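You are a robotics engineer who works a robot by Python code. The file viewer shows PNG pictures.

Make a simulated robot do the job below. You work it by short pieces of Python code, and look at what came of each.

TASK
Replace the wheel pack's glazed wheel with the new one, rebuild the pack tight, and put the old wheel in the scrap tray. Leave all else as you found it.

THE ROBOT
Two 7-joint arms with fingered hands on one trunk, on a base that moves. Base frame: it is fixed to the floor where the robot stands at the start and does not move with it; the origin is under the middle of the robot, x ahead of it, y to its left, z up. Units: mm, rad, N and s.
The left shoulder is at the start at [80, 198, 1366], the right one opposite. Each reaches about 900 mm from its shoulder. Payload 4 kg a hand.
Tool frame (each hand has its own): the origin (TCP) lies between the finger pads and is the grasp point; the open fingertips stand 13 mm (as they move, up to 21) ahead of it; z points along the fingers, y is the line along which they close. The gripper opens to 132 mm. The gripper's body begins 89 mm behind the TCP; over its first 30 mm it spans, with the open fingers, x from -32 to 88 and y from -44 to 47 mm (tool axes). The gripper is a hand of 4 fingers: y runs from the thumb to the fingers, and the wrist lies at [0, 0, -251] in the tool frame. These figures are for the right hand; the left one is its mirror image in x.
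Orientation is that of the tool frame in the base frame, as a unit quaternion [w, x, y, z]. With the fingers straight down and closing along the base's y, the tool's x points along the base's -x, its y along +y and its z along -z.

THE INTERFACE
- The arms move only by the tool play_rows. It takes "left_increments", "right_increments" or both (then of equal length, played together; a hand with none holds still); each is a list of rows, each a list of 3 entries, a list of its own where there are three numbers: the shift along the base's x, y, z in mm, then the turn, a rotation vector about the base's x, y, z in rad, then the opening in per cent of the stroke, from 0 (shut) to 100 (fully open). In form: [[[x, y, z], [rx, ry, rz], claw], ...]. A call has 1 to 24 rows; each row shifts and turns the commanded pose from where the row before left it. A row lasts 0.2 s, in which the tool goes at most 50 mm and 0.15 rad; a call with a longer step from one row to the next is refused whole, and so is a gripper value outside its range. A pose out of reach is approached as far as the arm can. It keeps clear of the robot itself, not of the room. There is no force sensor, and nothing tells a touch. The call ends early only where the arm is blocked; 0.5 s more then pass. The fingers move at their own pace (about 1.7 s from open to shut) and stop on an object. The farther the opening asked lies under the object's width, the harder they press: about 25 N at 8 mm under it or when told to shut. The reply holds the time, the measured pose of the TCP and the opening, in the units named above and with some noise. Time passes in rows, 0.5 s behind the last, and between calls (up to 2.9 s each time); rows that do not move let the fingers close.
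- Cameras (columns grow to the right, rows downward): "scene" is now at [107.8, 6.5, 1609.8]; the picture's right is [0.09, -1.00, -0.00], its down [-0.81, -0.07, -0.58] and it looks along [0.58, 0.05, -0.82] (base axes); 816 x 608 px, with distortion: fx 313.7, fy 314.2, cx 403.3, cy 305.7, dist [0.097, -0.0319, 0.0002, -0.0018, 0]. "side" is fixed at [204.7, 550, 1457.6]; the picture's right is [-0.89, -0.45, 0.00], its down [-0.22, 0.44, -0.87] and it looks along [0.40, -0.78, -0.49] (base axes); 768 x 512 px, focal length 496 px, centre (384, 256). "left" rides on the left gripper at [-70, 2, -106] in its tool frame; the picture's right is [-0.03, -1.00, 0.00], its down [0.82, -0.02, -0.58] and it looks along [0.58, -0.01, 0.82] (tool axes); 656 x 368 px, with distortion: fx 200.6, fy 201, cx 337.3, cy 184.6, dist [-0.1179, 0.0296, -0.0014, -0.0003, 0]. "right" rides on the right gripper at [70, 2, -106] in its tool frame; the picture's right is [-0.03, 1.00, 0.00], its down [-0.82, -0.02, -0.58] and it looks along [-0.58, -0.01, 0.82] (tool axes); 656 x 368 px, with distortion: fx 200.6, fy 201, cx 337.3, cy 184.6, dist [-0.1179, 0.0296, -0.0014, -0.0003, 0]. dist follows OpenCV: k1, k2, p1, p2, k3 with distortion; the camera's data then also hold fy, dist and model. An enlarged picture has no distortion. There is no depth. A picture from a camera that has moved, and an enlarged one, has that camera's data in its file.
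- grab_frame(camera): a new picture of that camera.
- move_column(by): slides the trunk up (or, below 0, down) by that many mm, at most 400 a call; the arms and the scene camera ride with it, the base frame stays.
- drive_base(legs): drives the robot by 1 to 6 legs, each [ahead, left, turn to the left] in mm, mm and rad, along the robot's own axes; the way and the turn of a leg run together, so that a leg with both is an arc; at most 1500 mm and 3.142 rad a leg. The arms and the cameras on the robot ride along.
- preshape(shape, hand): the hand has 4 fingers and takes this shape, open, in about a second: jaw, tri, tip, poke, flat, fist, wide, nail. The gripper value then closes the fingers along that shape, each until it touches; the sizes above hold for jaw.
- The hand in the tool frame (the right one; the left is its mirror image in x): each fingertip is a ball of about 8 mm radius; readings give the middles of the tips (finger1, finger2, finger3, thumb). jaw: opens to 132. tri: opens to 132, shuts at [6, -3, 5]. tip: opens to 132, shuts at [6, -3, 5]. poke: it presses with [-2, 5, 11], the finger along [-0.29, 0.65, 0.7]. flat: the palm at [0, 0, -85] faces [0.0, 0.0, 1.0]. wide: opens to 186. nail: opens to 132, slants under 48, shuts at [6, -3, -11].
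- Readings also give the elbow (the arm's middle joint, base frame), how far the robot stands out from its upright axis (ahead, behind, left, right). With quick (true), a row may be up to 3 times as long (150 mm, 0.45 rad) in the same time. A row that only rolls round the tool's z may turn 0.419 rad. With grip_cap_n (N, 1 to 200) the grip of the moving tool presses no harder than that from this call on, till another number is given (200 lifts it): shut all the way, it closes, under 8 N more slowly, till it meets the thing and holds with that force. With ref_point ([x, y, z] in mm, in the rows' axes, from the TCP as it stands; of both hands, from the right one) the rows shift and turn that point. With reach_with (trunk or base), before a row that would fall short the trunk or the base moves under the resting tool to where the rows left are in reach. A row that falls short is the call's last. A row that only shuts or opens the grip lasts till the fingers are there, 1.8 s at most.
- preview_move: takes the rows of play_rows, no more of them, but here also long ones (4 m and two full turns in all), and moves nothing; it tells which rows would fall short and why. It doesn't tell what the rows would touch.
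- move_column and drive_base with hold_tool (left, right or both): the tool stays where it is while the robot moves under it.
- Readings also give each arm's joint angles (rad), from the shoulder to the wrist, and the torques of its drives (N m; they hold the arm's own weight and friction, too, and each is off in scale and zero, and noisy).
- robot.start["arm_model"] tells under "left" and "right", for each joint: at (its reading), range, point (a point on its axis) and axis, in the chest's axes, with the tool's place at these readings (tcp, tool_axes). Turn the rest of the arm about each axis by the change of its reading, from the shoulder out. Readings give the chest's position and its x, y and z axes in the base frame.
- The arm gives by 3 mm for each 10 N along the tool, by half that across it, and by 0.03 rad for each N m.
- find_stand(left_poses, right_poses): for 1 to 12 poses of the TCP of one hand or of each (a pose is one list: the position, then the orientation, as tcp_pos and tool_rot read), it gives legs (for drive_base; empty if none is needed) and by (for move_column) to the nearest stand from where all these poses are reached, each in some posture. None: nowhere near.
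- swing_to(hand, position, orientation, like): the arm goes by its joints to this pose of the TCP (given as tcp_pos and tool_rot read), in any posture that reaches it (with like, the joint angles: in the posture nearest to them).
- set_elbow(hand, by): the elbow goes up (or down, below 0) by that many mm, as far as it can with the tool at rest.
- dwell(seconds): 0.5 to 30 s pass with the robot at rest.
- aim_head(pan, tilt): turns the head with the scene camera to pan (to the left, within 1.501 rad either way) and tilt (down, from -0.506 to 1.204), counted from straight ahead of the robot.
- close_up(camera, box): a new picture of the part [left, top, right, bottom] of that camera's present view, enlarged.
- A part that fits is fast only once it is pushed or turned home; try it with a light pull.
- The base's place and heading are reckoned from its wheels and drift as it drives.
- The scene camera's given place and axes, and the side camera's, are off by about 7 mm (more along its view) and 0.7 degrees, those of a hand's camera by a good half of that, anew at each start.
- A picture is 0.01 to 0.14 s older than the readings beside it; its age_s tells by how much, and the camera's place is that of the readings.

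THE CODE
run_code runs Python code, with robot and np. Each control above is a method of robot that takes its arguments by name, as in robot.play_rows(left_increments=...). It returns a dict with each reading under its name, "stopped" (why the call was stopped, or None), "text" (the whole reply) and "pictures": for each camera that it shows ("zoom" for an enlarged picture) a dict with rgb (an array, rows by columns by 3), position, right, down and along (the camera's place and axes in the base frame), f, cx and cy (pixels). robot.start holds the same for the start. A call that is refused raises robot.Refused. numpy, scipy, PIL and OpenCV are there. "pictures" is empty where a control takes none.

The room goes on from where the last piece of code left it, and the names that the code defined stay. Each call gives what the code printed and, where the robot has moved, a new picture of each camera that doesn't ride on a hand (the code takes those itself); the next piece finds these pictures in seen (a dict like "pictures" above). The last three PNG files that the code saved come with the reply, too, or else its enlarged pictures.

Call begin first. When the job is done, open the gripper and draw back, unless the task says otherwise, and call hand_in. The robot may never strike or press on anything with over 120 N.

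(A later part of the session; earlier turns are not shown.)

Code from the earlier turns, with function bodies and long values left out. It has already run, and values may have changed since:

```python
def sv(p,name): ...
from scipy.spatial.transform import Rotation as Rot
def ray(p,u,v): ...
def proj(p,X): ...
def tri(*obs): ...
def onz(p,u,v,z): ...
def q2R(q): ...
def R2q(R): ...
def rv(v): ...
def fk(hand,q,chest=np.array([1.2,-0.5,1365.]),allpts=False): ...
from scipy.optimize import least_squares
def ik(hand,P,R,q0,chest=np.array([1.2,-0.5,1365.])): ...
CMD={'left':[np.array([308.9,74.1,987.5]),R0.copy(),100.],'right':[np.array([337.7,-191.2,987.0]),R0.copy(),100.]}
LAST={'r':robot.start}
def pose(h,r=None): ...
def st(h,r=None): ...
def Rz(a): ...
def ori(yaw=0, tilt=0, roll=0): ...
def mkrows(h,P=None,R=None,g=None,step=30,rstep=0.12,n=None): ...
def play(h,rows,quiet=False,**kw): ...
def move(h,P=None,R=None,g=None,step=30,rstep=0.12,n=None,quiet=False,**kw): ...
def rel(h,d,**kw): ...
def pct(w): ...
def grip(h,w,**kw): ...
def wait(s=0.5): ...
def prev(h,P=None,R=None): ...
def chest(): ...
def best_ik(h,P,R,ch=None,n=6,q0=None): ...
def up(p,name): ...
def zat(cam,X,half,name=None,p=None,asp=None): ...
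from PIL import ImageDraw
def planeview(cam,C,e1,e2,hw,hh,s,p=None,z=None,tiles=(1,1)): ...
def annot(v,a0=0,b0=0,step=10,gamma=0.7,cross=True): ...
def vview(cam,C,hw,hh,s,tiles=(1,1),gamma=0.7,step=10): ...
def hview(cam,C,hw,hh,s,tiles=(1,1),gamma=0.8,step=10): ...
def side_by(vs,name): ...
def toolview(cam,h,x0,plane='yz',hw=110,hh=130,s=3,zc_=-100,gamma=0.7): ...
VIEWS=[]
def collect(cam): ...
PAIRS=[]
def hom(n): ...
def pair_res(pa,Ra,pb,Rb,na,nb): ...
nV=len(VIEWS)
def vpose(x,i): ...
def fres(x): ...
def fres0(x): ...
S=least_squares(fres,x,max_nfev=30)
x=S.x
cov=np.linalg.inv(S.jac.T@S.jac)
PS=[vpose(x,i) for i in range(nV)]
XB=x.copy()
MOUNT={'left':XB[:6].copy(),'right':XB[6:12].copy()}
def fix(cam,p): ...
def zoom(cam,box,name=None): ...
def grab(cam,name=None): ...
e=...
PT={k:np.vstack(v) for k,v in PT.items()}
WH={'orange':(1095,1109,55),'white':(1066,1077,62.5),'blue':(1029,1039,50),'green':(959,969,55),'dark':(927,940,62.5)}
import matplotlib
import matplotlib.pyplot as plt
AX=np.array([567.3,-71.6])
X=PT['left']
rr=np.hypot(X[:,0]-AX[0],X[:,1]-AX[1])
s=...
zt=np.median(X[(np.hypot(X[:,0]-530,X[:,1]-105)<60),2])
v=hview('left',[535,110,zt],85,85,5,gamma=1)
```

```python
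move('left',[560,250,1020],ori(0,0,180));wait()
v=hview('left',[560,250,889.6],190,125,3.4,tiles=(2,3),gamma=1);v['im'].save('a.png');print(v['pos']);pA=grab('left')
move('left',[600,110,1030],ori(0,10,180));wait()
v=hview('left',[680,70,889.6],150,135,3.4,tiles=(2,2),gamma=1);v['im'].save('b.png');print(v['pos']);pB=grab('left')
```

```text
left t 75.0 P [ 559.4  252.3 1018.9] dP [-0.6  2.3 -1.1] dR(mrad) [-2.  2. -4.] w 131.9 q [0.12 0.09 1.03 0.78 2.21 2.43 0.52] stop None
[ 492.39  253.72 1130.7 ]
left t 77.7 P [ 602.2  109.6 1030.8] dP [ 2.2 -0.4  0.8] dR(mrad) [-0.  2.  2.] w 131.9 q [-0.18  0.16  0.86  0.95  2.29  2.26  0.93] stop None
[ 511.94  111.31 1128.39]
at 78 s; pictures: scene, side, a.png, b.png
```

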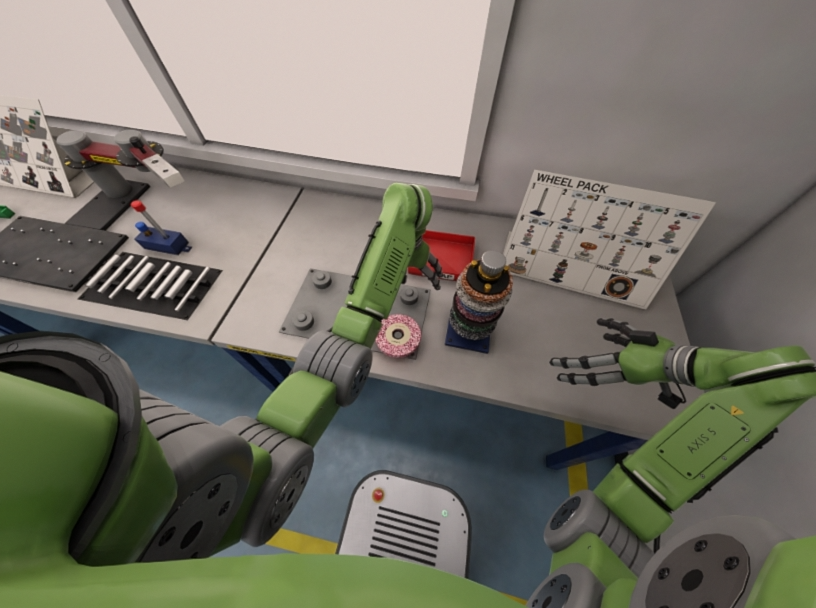

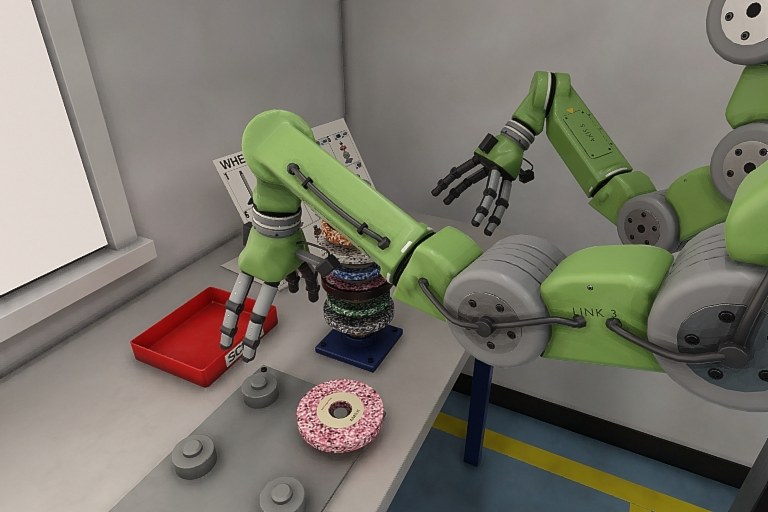

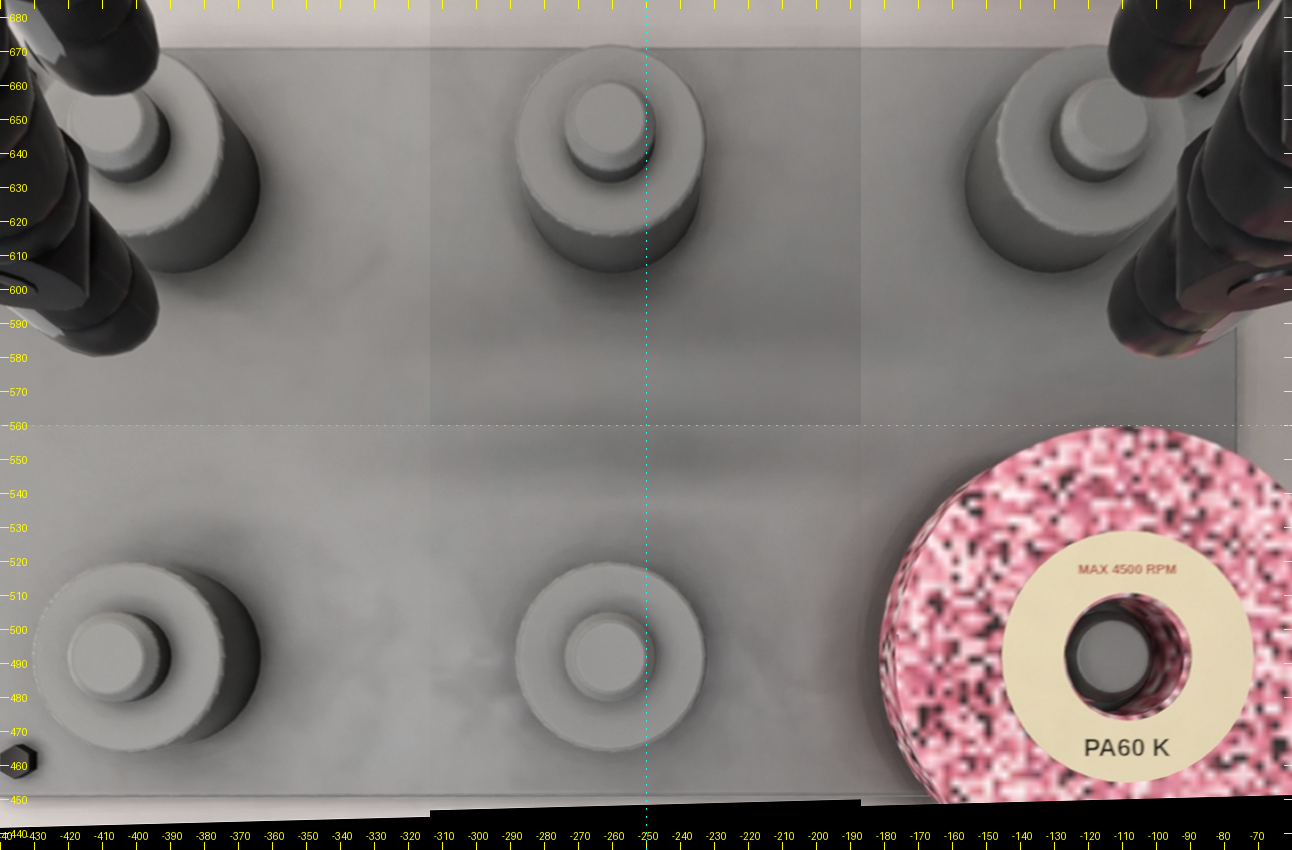

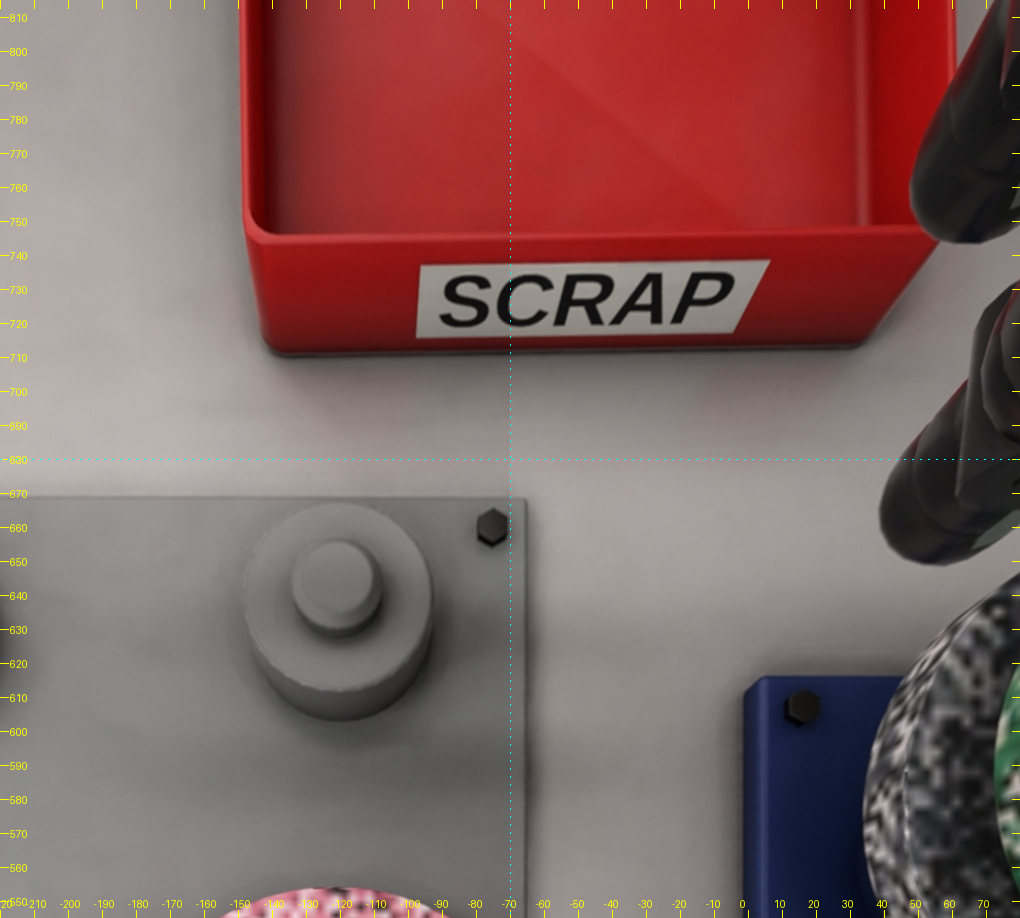

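```python
for i in range(4):
    r=wait(0.5);st('left');print(r['chest position'],r['chest axes'][0],r['robot x, y, heading'])
v=hview('left',[600,110,889.6],80,80,4,gamma=1);print(v['pos'],v['zs'][0]['along'])
move('left',[560,130,1030],ori(0,0,180));wait(2);st('left')
v2=hview('left',[600,110,889.6],80,80,4,gamma=1);print(v2['pos'],v2['zs'][0]['along'])
side_by([v,v2],'a.png')
```

```text
left t 78.7 P [ 602.   109.9 1030.9] dP [ 2.  -0.1  0.9] dR(mrad) [-0.  2.  2.] w 131.9 q [-0.18  0.16  0.86  0.95  2.29  2.26  0.93] stop None
[3.3, -1.0, 1418.4] [1.0, 0.0, -0.0021] [-1.9, -1.2, -0.002]
left t 79.2 P [ 602.1  109.9 1030.9] dP [ 2.1 -0.1  0.9] dR(mrad) [-0.  2.  2.] w 131.9 q [-0.18  0.16  0.86  0.95  2.29  2.26  0.93] stop None
[3.3, -1.0, 1418.4] [1.0, 0.0, -0.0021] [-1.9, -1.2, -0.002]
left t 79.7 P [ 602.1  109.9 1030.9] dP [ 2.1 -0.1  0.9] dR(mrad) [-0.  2.  2.] w 131.9 q [-0.18  0.16  0.86  0.95  2.29  2.26  0.93] stop None
[3.3, -1.0, 1418.4] [1.0, 0.0, -0.0021] [-1.9, -1.2, -0.002]
left t 80.2 P [ 602.1  109.9 1030.9] dP [ 2.1 -0.1  0.9] dR(mrad) [-0.  2.  2.] w 131.9 q [-0.18  0.16  0.86  0.95  2.29  2.26  0.93] stop None
[3.3, -1.0, 1418.4] [1.0, 0.0, -0.0021] [-1.9, -1.2, -0.002]
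[ 511.84  111.31 1128.39] [ 0.71  0.02 -0.71]
left t 81.1 P [ 559.9  129.8 1029.5] dP [-0.1 -0.2 -0.5] dR(mrad) [-4. -0.  4.] w 131.9 q [-0.14  0.11  1.    0.82  2.16  2.5   0.73] stop None
left t 83.1 P [ 560.4  129.7 1029.8] dP [ 0.4 -0.3 -0.2] dR(mrad) [-2.  2.  4.] w 131.9 q [-0.14  0.11  1.    0.82  2.15  2.5   0.73] stop None
[ 491.79  130.03 1141.4 ] [ 0.57  0.01 -0.82]
at 83 s; pictures: scene, side, a.png
```

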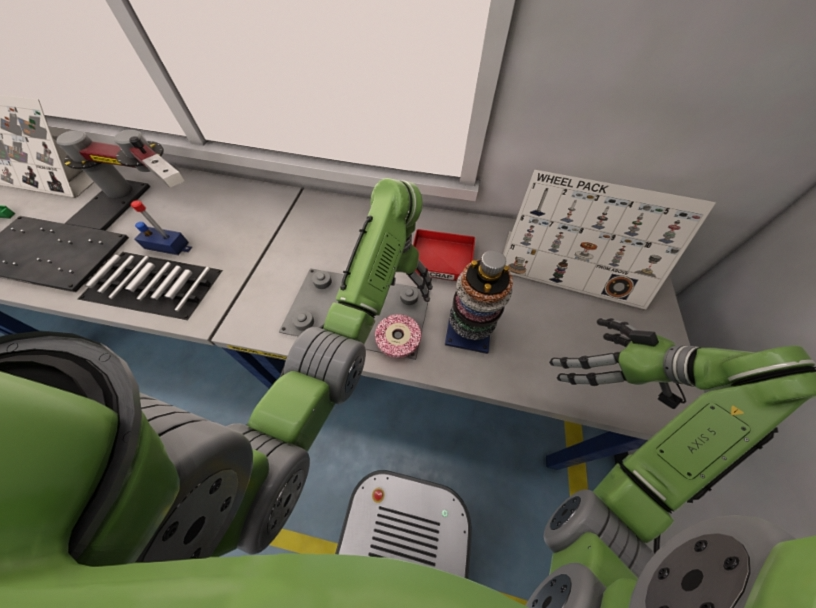

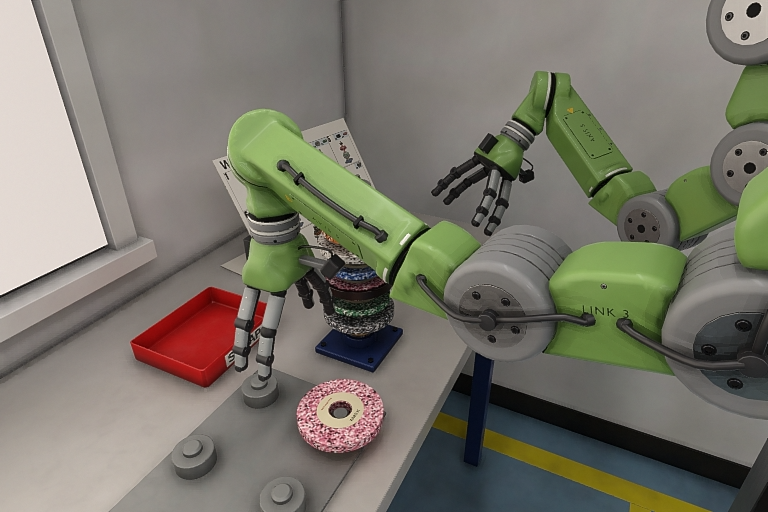

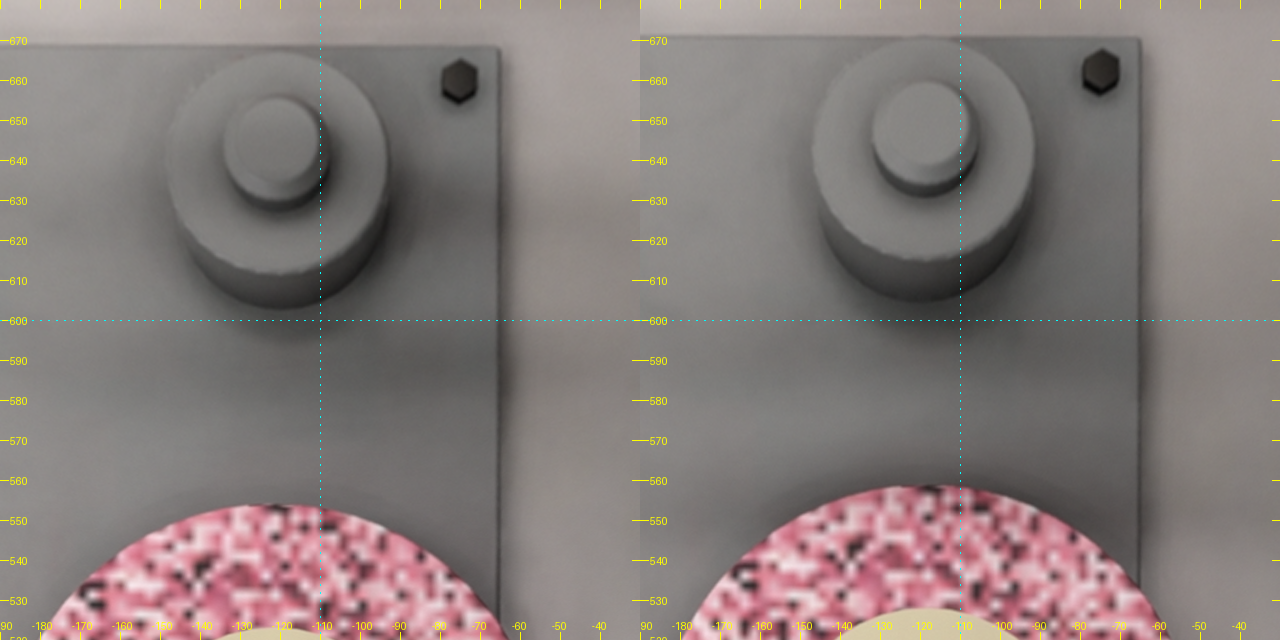

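```python
for i,v in enumerate(VIEWS):
    P,R=v['tool'];print(v['cam'],R.T@(v['pos']-P),np.round(Rot.from_matrix(R.T@v['R']).as_rotvec()*1000),'| solved',R.T@(PS[i][0]-P),np.round(Rot.from_matrix(R.T@PS[i][1]).as_rotvec()*1000))
for i in range(3):
    r=robot.grab_frame(camera='left');p=r['pictures']['left'];P,R=pose('left');print(R.T@(np.array(p['position'])-P),p['position'],[k for k in r.keys()][:6])
```

```text
left [ -70.15    1.51 -106.4 ] [ -475.   490. -1542.] | solved [ -69.94   -0.55 -111.66] [ -475.   486. -1546.]
left [ -70.9     1.25 -105.39] [ -476.   492. -1542.] | solved [ -70.67   -0.23 -110.13] [ -476.   487. -1545.]
left [ -70.98    2.15 -107.84] [ -478.   489. -1539.] | solved [ -70.54   -0.76 -112.06] [ -477.   483. -1544.]
left [ -69.28    1.75 -107.88] [ -477.   487. -1541.] | solved [ -69.14   -0.11 -112.09] [ -477.   483. -1544.]
left [ -72.27    1.72 -106.14] [ -479.   490. -1539.] | solved [ -72.05   -0.26 -111.21] [ -478.   486. -1543.]
left [ -71.08    0.97 -106.18] [ -476.   491. -1541.] | solved [ -70.56   -0.97 -111.41] [ -476.   486. -1545.]
left [ -70.87    1.01 -106.8 ] [ -477.   490. -1538.] | solved [ -70.17   -0.44 -111.96] [ -477.   486. -1544.]
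left [ -70.28    2.16 -106.23] [ -478.   489. -1541.] | solved [ -69.82   -0.06 -112.03] [ -477.   486. -1546.]
left [ -70.12    3.17 -107.4 ] [ -478.   490. -1542.] | solved [ -69.67    0.52 -111.47] [ -478.   485. -1545.]
left [ -70.67    0.71 -106.6 ] [ -477.   489. -1541.] | solved [ -71.22   -1.92 -111.96] [ -476.   485. -1545.]
right [  72.37    2.04 -107.93] [-481. -488. 1541.] | solved [  75.03    3.24 -102.71] [-485. -485. 1541.]
right [  71.85    1.45 -105.89] [-477. -490. 1544.] | solved [  74.93    2.82 -101.71] [-481. -484. 1543.]
right [  71.51    2.56 -107.12] [-479. -490. 1540.] | solved [  75.59    3.22 -102.48] [-482. -486. 1542.]
right [  70.74    1.17 -108.18] [-478. -492. 1541.] | solved [  74.46    1.03 -102.86] [-481. -488. 1540.]
right [  70.19    2.27 -104.72] [-480. -491. 1542.] | solved [  73.87    3.16 -100.81] [-486. -487. 1542.]
right [  71.38    0.53 -106.47] [-476. -489. 1541.] | solved [  74.78    1.67 -101.73] [-482. -485. 1541.]
right [  70.73    2.61 -106.81] [-478. -491. 1540.] | solved [  74.55    3.52 -101.11] [-482. -486. 1541.]
[ -69.12    1.74 -106.56] [ 491.5  127.9 1136.5] ['stopped', 'text', 'taken', 'pictures']
[ -69.12    1.74 -106.56] [ 491.5  127.9 1136.5] ['stopped', 'text', 'taken', 'pictures']
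[ -69.12    1.74 -106.56] [ 491.5  127.9 1136.5] ['stopped', 'text', 'taken', 'pictures']
at 83 s; pictures: none, as the robot has not moved
```

```python
CT={}
for cam in ('left','right'):
    vs=[v for v in VIEWS if v['cam']==cam]
    CT[cam]=(np.mean([v['tool'][1].T@(v['pos']-v['tool'][0]) for v in vs],0),Rot.from_matrix([v['tool'][1].T@v['R'] for v in vs]).mean().as_matrix())
def fix(cam,p):
    if cam in MOUNT:
        p=dict(p);R=np.array([p['right'],p['down'],p['along']],float).T;m=MOUNT[cam];pos=np.array(p['position'],float)
        P,T=pose(cam);p2=P+T@CT[cam][0];R2=T@CT[cam][1]
        if np.linalg.norm(p2-pos)<5:
            pos=(pos+p2)/2;R=rv(0.4*Rot.from_matrix(R2@R.T).as_rotvec())@R
        else: print('stale pose',cam,p2-pos)
        p['position']=pos+R@m[:3];R=R@rv(m[3:]/1000)
        p['right'],p['down'],p['along']=R[:,0],R[:,1],R[:,2]
    return p
PEG={1:(492.5,119.3),2:(492.3,260.7),3:(492.3,402),4:(642.5,119.3),5:(642.7,260.6),6:(642.7,402)};ZP=890.3
def A3(z,d=(0,0)): return np.array([AX[0]+d[0],AX[1]+d[1],z])
ref_r=vview('right',A3(1130),75,60,7,(2,1));ref_r['im'].save('a.png')
print(prev('left',[600,110,1210],ori(0,5,180)))
move('left',[600,110,1210],ori(0,5,180),g=pct(85))
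print(prev('left',A3(1210),ori(0,0,180)))
```

```text
every row is in reach
left fingertips at the last pose, as now bent (base frame): [[582.0, 36.0, 1203.0], [618.0, 36.0, 1206.0], [618.0, 184.0, 1205.0], [582.0, 184.0, 1201.0]]
left t 85.0 P [ 599.3  108.6 1207.5] dP [-0.7 -1.4 -2.5] dR(mrad) [-0.  5.  6.] w 84.6 q [-0.17  0.38  1.38  0.34  1.97  2.71  0.58] stop None
every row is in reach
left fingertips at the last pose, as now bent (base frame): [[549.0, -122.0, 1204.0], [585.0, -122.0, 1204.0], [585.0, -22.0, 1204.0], [549.0, -22.0, 1203.0]]
at 85 s; pictures: scene, side, a.png
```

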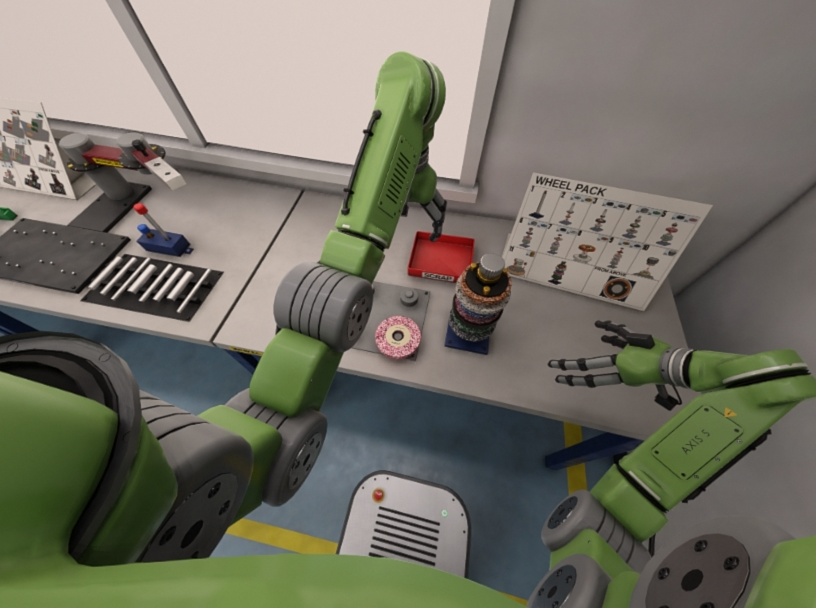

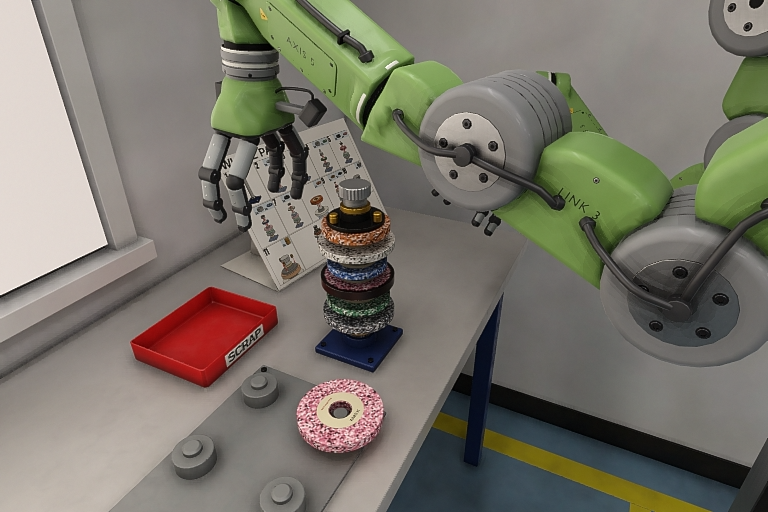

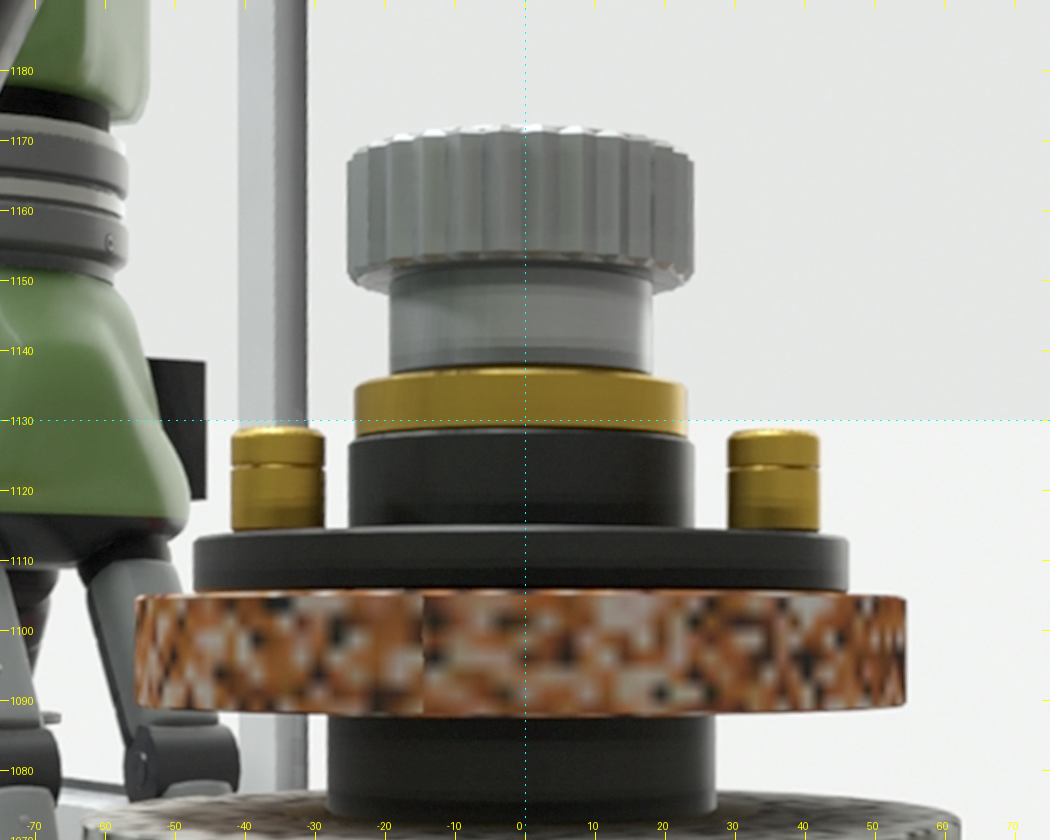

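```python
move('left',A3(1210),ori(-33,0,180));wait(1);st('left')
def tips(h='left'):
    P,R=pose(h);return P+np.array(LAST['r'][h+'_fingertips'])@R.T
def drawpts(v,X,rad=8,col=(255,0,0)):
    d=ImageDraw.Draw(v['im']);n=np.cross(v['e1'],v['e2'])
    for p in np.atleast_2d(X):
        t=((v['C']-v['pos'])@n)/((p-v['pos'])@n);q=v['pos']+t*(p-v['pos'])-v['C']
        x=(q@v['e1']+v['hw'])*v['s'];y=(v['hh']-q@v['e2'])*v['s'];r_=rad*t*v['s']
        d.ellipse([x-r_,y-r_,x+r_,y+r_],outline=col)
v=vview('right',A3(1170),75,60,7,(2,1));drawpts(v,tips());v['im'].save('a.png');print(tips())
v=hview('left',A3(1175),60,60,6,gamma=1);v['im'].save('b.png');print(v['pos'])
```

```text
left t 87.0 P [ 566.6  -70.6 1209.4] dP [-0.7  1.  -0.6] dR(mrad) [6. 5. 0.] w 84.6 q [-0.51  0.67  1.14  0.18  2.06  2.62  0.42] stop None
left t 88.0 P [ 566.9  -70.5 1209.2] dP [-0.4  1.1 -0.8] dR(mrad) [3. 3. 2.] w 84.6 q [-0.51  0.67  1.14  0.18  2.06  2.62  0.42] stop None
[[ 525.59 -102.49 1203.94]
 [ 555.35 -122.21 1203.38]
 [ 608.82  -38.77 1203.66]
 [ 579.29  -18.49 1203.02]]
[ 508.26  -32.76 1320.85]
at 88 s; pictures: scene, side, a.png, b.png
```

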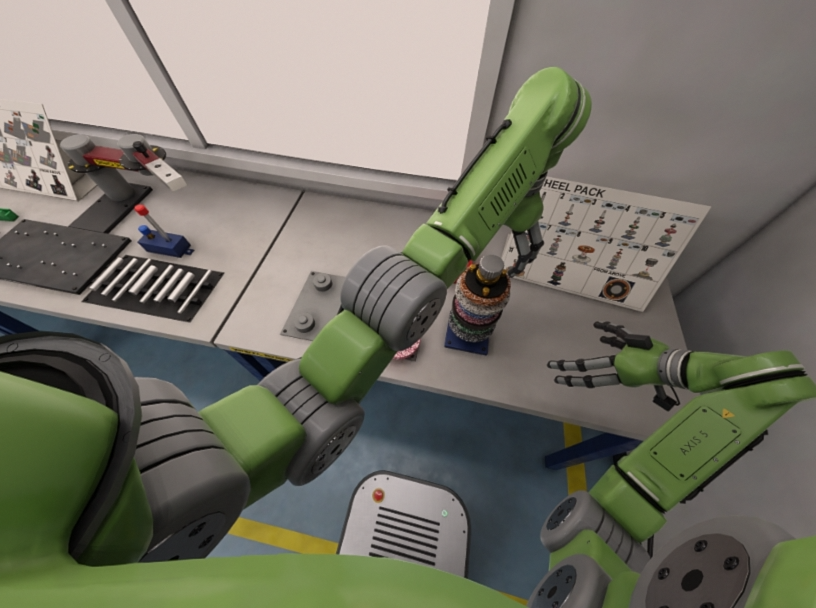

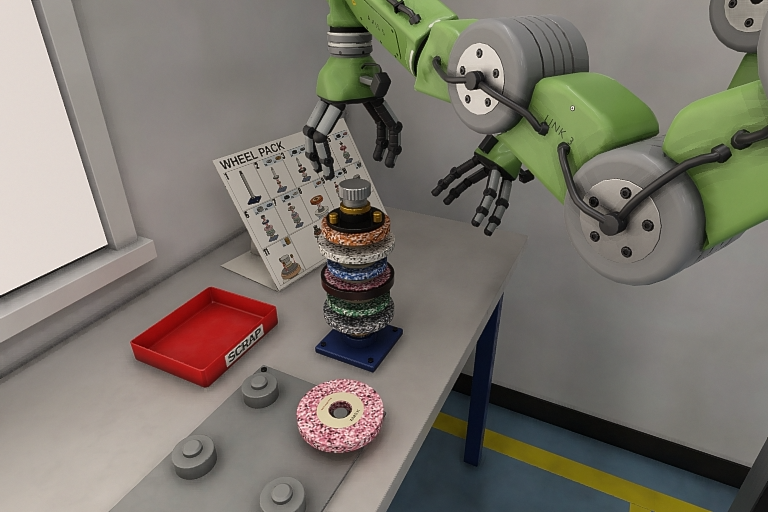

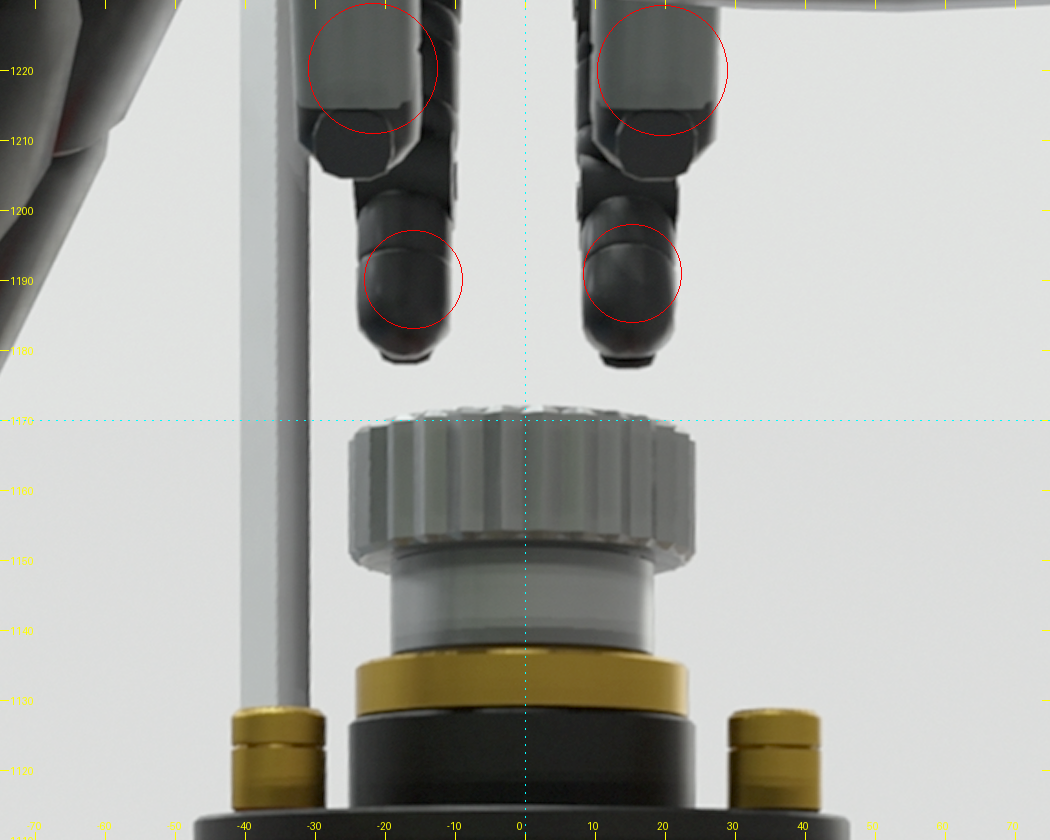

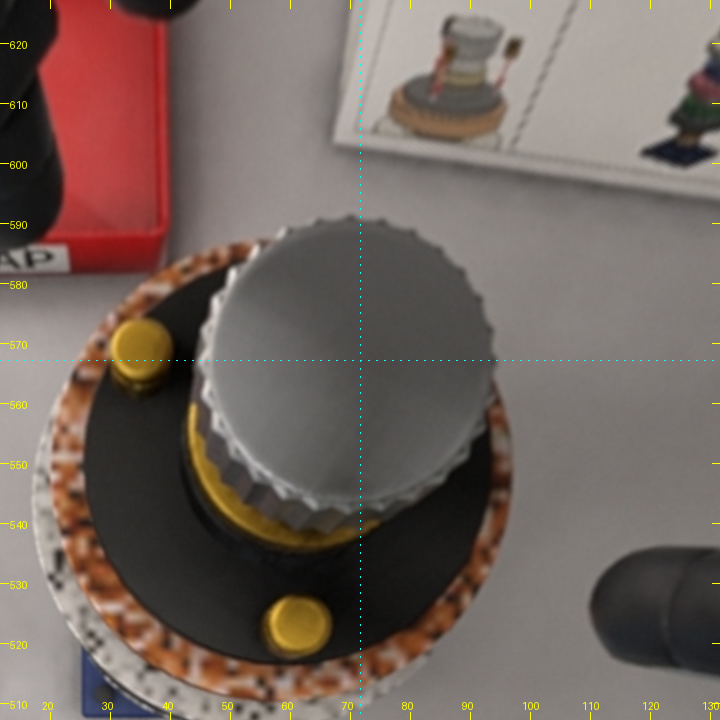

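```python
for cam,dz in (('left',-2.3),('right',5.0)):
    d=np.mean([v['R'].T@np.array([0,0,1.]) for v in VIEWS if v['cam']==cam],0);MOUNT[cam][:3]+=dz*d/np.linalg.norm(d)**2
print(MOUNT)
AX=np.array([567.2,-71.1]);ZP=888.
def spin(h,deg,dz=0,step=0.3,quiet=False,**kw):
    n=max(1,int(np.ceil(abs(np.radians(deg))/step)));ax=-CMD[h][1][:,2]
    return play(h,[[[0,0,dz/n],(ax*np.radians(deg)/n).tolist(),CMD[h][2]] for i in range(n)],quiet,**kw)
def fitc(X,r=None):
    if r is None: f=least_squares(lambda c:np.hypot(X[:,0]-c[0],X[:,1]-c[1])-c[2],[*X[:,:2].mean(0),30])
    else: f=least_squares(lambda c:np.hypot(X[:,0]-c[0],X[:,1]-c[1])-r,X[:,:2].mean(0))
    return f.x,f.fun
def tq(h='left'): return np.array(LAST['r'][h+'_joint torques'])
grip('left',70);spin('left',-177)
move('left',A3(1169),step=12);wait();st('left')
grip('left',0,grip_cap_n=10);wait();st('left');print(np.array(LAST['r']['left_fingertips']));print(fitc(tips()),tq())
v=vview('right',A3(1160),75,50,6,(1,1));drawpts(v,tips());v['im'].save('a.png')
```

```text
{'left': array([ 2.15,  1.12, -2.52,  3.27, -1.36, -4.14]), 'right': array([ 0.85, -0.93, -0.07,  0.27,  5.03,  1.69])}
left t 89.5 P [ 566.9  -70.6 1209.3] dP [-0.4  1.  -0.7] dR(mrad) [3. 3. 2.] w 69.2 q [-0.51  0.67  1.14  0.18  2.06  2.62  0.42] stop None
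left t 92.2 P [ 568.1  -70.7 1208.7] dP [ 0.8  0.9 -1.3] dR(mrad) [ 2. -1. -2.] w 69.6 q [-0.5   0.69  1.16  0.13  2.07  2.6  -2.66] stop None
left t 93.3 P [ 567.2  -71.5 1165.8] dP [-0.  -0.4 -3.2] dR(mrad) [ 2. -1.  2.] w 69.6 q [-0.51  0.59  1.11  0.24  2.13  2.53 -2.6 ] stop None
left t 93.8 P [ 567.2  -71.5 1166.2] dP [-0.  -0.4 -2.8] dR(mrad) [ 2. -1.  2.] w 69.6 q [-0.51  0.59  1.11  0.24  2.13  2.53 -2.6 ] stop None
left t 96.5 P [ 566.4  -71.  1167.3] dP [-0.8  0.1 -1.7] dR(mrad) [ 2. -1.  2.] w 32.1 q [-0.5   0.59  1.11  0.24  2.13  2.53 -2.6 ] stop None
left t 97.0 P [ 566.5  -70.8 1167.1] dP [-0.7  0.3 -1.9] dR(mrad) [0. 0. 2.] w 31.5 q [-0.5   0.59  1.11  0.24  2.14  2.53 -2.6 ] stop None
[[-18.   25.4   4.8]
 [ 17.7  21.9   5.6]
 [ 17.5 -22.9   4.7]
 [-18.5 -23.9   4.6]]
(array([568.13, -71.58,  29.64]), array([ 0.38, -0.41,  0.41, -0.37])) [ 2.73 18.25 10.8   5.35 -0.6  -0.63  0.09]
at 97 s; pictures: scene, side, a.png
```

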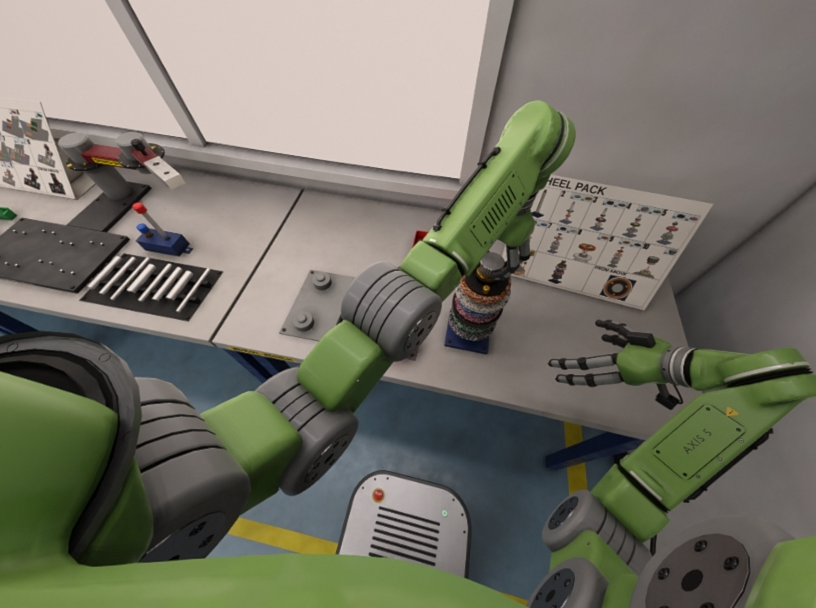

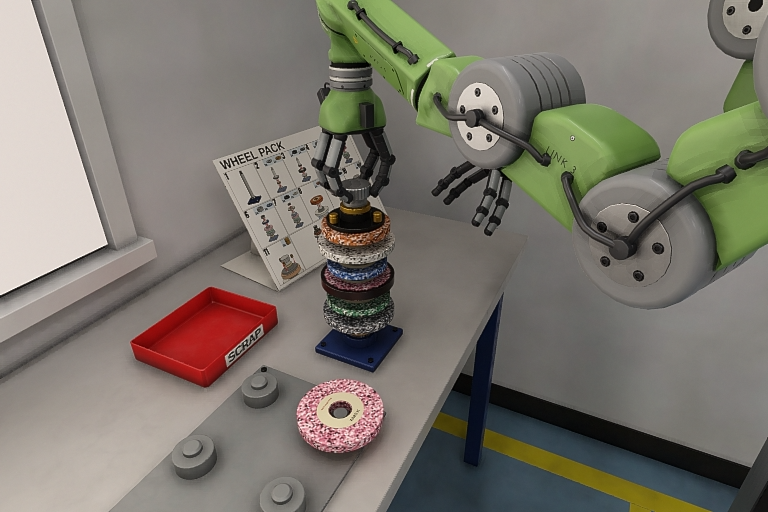

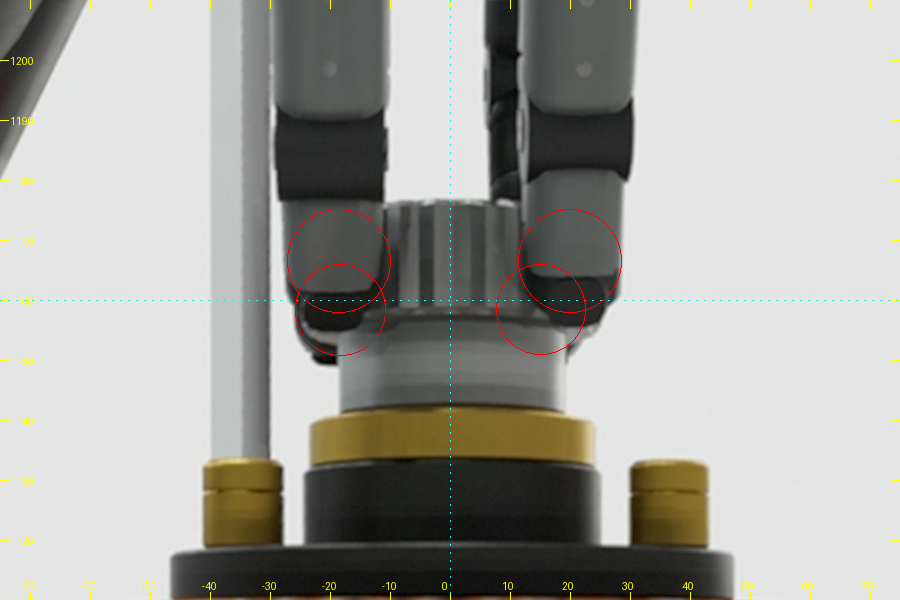

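```python
rel('left',[0,0,1.5],quiet=True)
grip('left',0,grip_cap_n=200);wait();st('left');print(np.array(LAST['r']['left_fingertips']),tq())
va=vview('right',A3(1150),55,40,6,(1,1))
for i in range(6):
    spin('left',5);print('   tq',tq())
vb=vview('right',A3(1150),55,40,6,(1,1));side_by([va,vb],'a.png');print(np.array(LAST['r']['left_fingertips']))
```

```text
left t 97.9 P [ 567.3  -71.4 1166.2] dP [ 0.1 -0.3 -4.3] dR(mrad) [2. 1. 2.] w 31.6 q [-0.5   0.58  1.12  0.24  2.13  2.53 -2.6 ] stop None
left t 98.4 P [ 567.3  -71.5 1166.2] dP [ 0.1 -0.4 -4.3] dR(mrad) [2. 1. 2.] w 31.6 q [-0.5   0.58  1.12  0.24  2.13  2.53 -2.6 ] stop None
[[-18.4  23.4   3.3]
 [ 17.6  21.4   3.7]
 [ 17.5 -21.5   4.2]
 [-19.2 -23.3   5.2]] [ 2.34 21.24 12.65  6.57 -0.37 -0.45  0.07]
left t 98.9 P [ 567.3  -71.5 1166.2] dP [ 0.1 -0.4 -4.3] dR(mrad) [  3.   5. -13.] w 31.9 q [-0.5   0.59  1.11  0.25  2.12  2.55 -2.54] stop None
   tq [ 3.43 21.82 12.8   6.33 -0.73 -0.12  0.53]
left t 99.5 P [ 567.3  -71.7 1166.3] dP [ 0.1 -0.6 -4.2] dR(mrad) [ 3.  4. -9.] w 31.8 q [-0.5   0.58  1.09  0.28  2.11  2.56 -2.46] stop None
   tq [ 2.45 22.27 13.37  6.93 -0.55 -0.32  0.53]
left t 100.0 P [ 567.2  -71.8 1166.3] dP [-0.  -0.7 -4.2] dR(mrad) [ 3.  4. -9.] w 31.8 q [-0.5   0.59  1.08  0.3   2.1   2.58 -2.38] stop None
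   tq [ 2.88 22.73 13.44  6.9  -0.51 -0.34  0.42]
left t 100.5 P [ 567.2  -71.9 1166.4] dP [-0.  -0.8 -4.1] dR(mrad) [ 4.  4. -4.] w 31.8 q [-0.5   0.59  1.07  0.32  2.08  2.6  -2.3 ] stop None
   tq [ 2.7  23.78 14.01  7.41 -0.49 -0.5   0.33]
left t 101.1 P [ 567.2  -71.9 1166.5] dP [-0.  -0.8 -4. ] dR(mrad) [-4.  0. -3.] w 31.8 q [-0.5   0.58  1.06  0.34  2.07  2.61 -2.23] stop None
   tq [ 2.23 23.88 14.11  7.5  -0.55 -0.54  0.27]
left t 101.8 P [ 566.8  -71.2 1165.8] dP [-0.4 -0.1 -4.7] dR(mrad) [ 6. -2.  0.] w 31.7 q [-0.51  0.58  1.05  0.36  2.05  2.63 -2.15] stop None
   tq [ 2.52 23.93 13.98  7.42 -0.39 -0.55  0.16]
[[-18.4  23.4   3.3]
 [ 17.4  21.1   3.5]
 [ 18.  -21.7   3.9]
 [-19.2 -23.3   5.2]]
at 102 s; pictures: scene, side, a.png
```

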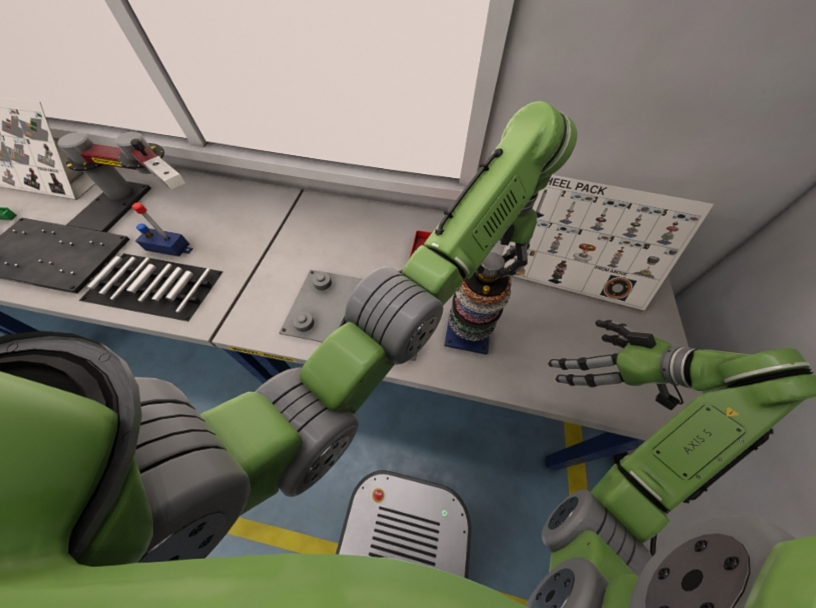

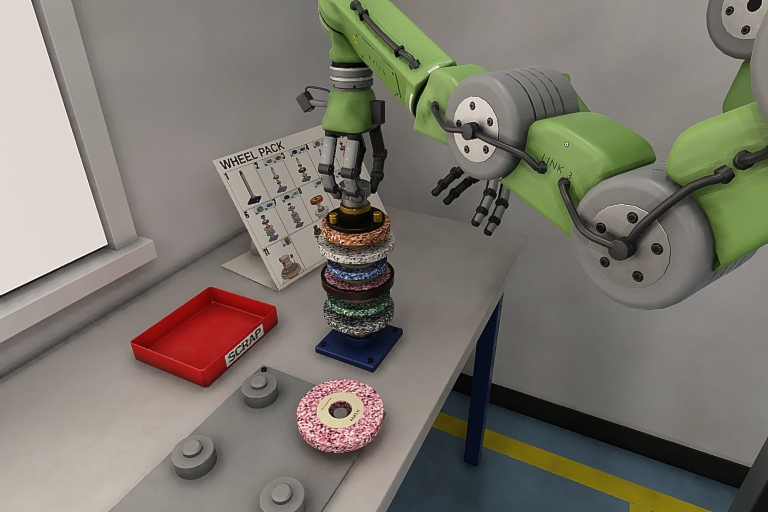

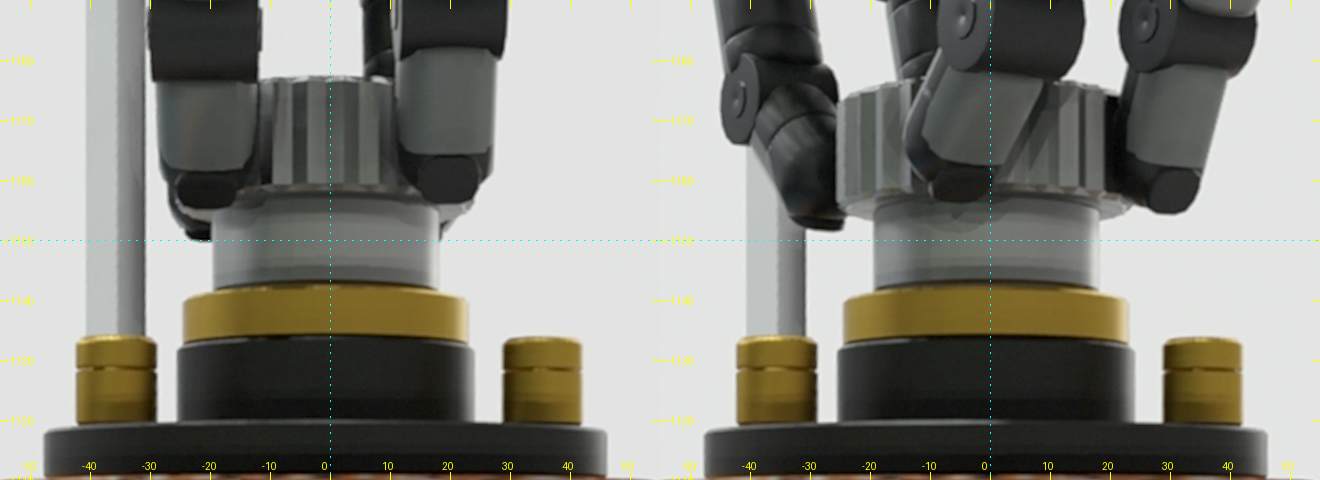

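```python
rel('left',[0,0,-2],quiet=True);TURN=30
for i in range(6):
    spin('left',48,dz=0.3,step=0.2);TURN+=48;print('   tq',tq(),TURN)
vb=vview('right',A3(1150),55,40,7,(1,1));side_by([vb],'a.png');print(np.array(LAST['r']['left_fingertips']))
```

```text
left t 104.0 P [ 567.5  -71.5 1166.3] dP [ 0.3 -0.4 -2.5] dR(mrad) [ 4.  2. -2.] w 31.8 q [-0.5   0.59  1.03  0.38  2.05  2.64 -1.32] stop None
   tq [ 3.96 20.15 12.36  6.31 -0.84 -0.62  0.19] 78
left t 105.5 P [ 568.1  -72.9 1167.3] dP [ 0.9 -1.8 -1.8] dR(mrad) [1. 4. 3.] w 31.7 q [-0.5   0.58  1.    0.41  2.05  2.64 -0.49] stop None
   tq [ 4.31 20.53 12.2   5.47 -1.11 -0.69  0.11] 126
left t 107.0 P [ 567.8  -71.9 1167.5] dP [ 0.6 -0.8 -1.9] dR(mrad) [ 1.  4. -2.] w 31.8 q [-0.5   0.57  1.03  0.38  2.07  2.61  0.37] stop None
   tq [ 3.67 21.28 13.3   6.73 -0.81 -0.33  0.17] 174
left t 108.5 P [ 569.1  -70.9 1167.9] dP [ 1.9  0.2 -1.8] dR(mrad) [-0.  4. -1.] w 31.9 q [-0.5   0.57  1.01  0.4   2.05  2.63  1.19] stop None
   tq [ 2.14 21.08 13.47  6.71 -0.29  0.31  0.17] 222
left t 110.0 P [ 566.7  -70.5 1168. ] dP [-0.5  0.6 -2. ] dR(mrad) [2. 1. 2.] w 31.9 q [-0.5   0.57  1.02  0.39  2.06  2.62  2.04] stop None
   tq [ 0.94 20.41 12.9   6.21  0.22  0.35  0.14] 270
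left t 111.5 P [ 568.   -70.2 1167.2] dP [ 0.8  0.9 -3.1] dR(mrad) [1. 2. 4.] w 31.4 q [-0.5   0.58  0.92  0.54  1.93  2.77  2.75] stop None
   tq [ 1.02 22.2  14.03  7.17  0.24 -0.02  0.1 ] 318
[[-18.4  23.4   3.3]
 [ 17.4  21.9   3.4]
 [ 18.2 -22.2   4.4]
 [-19.2 -23.3   5.2]]
at 111 s; pictures: scene, side, a.png
```

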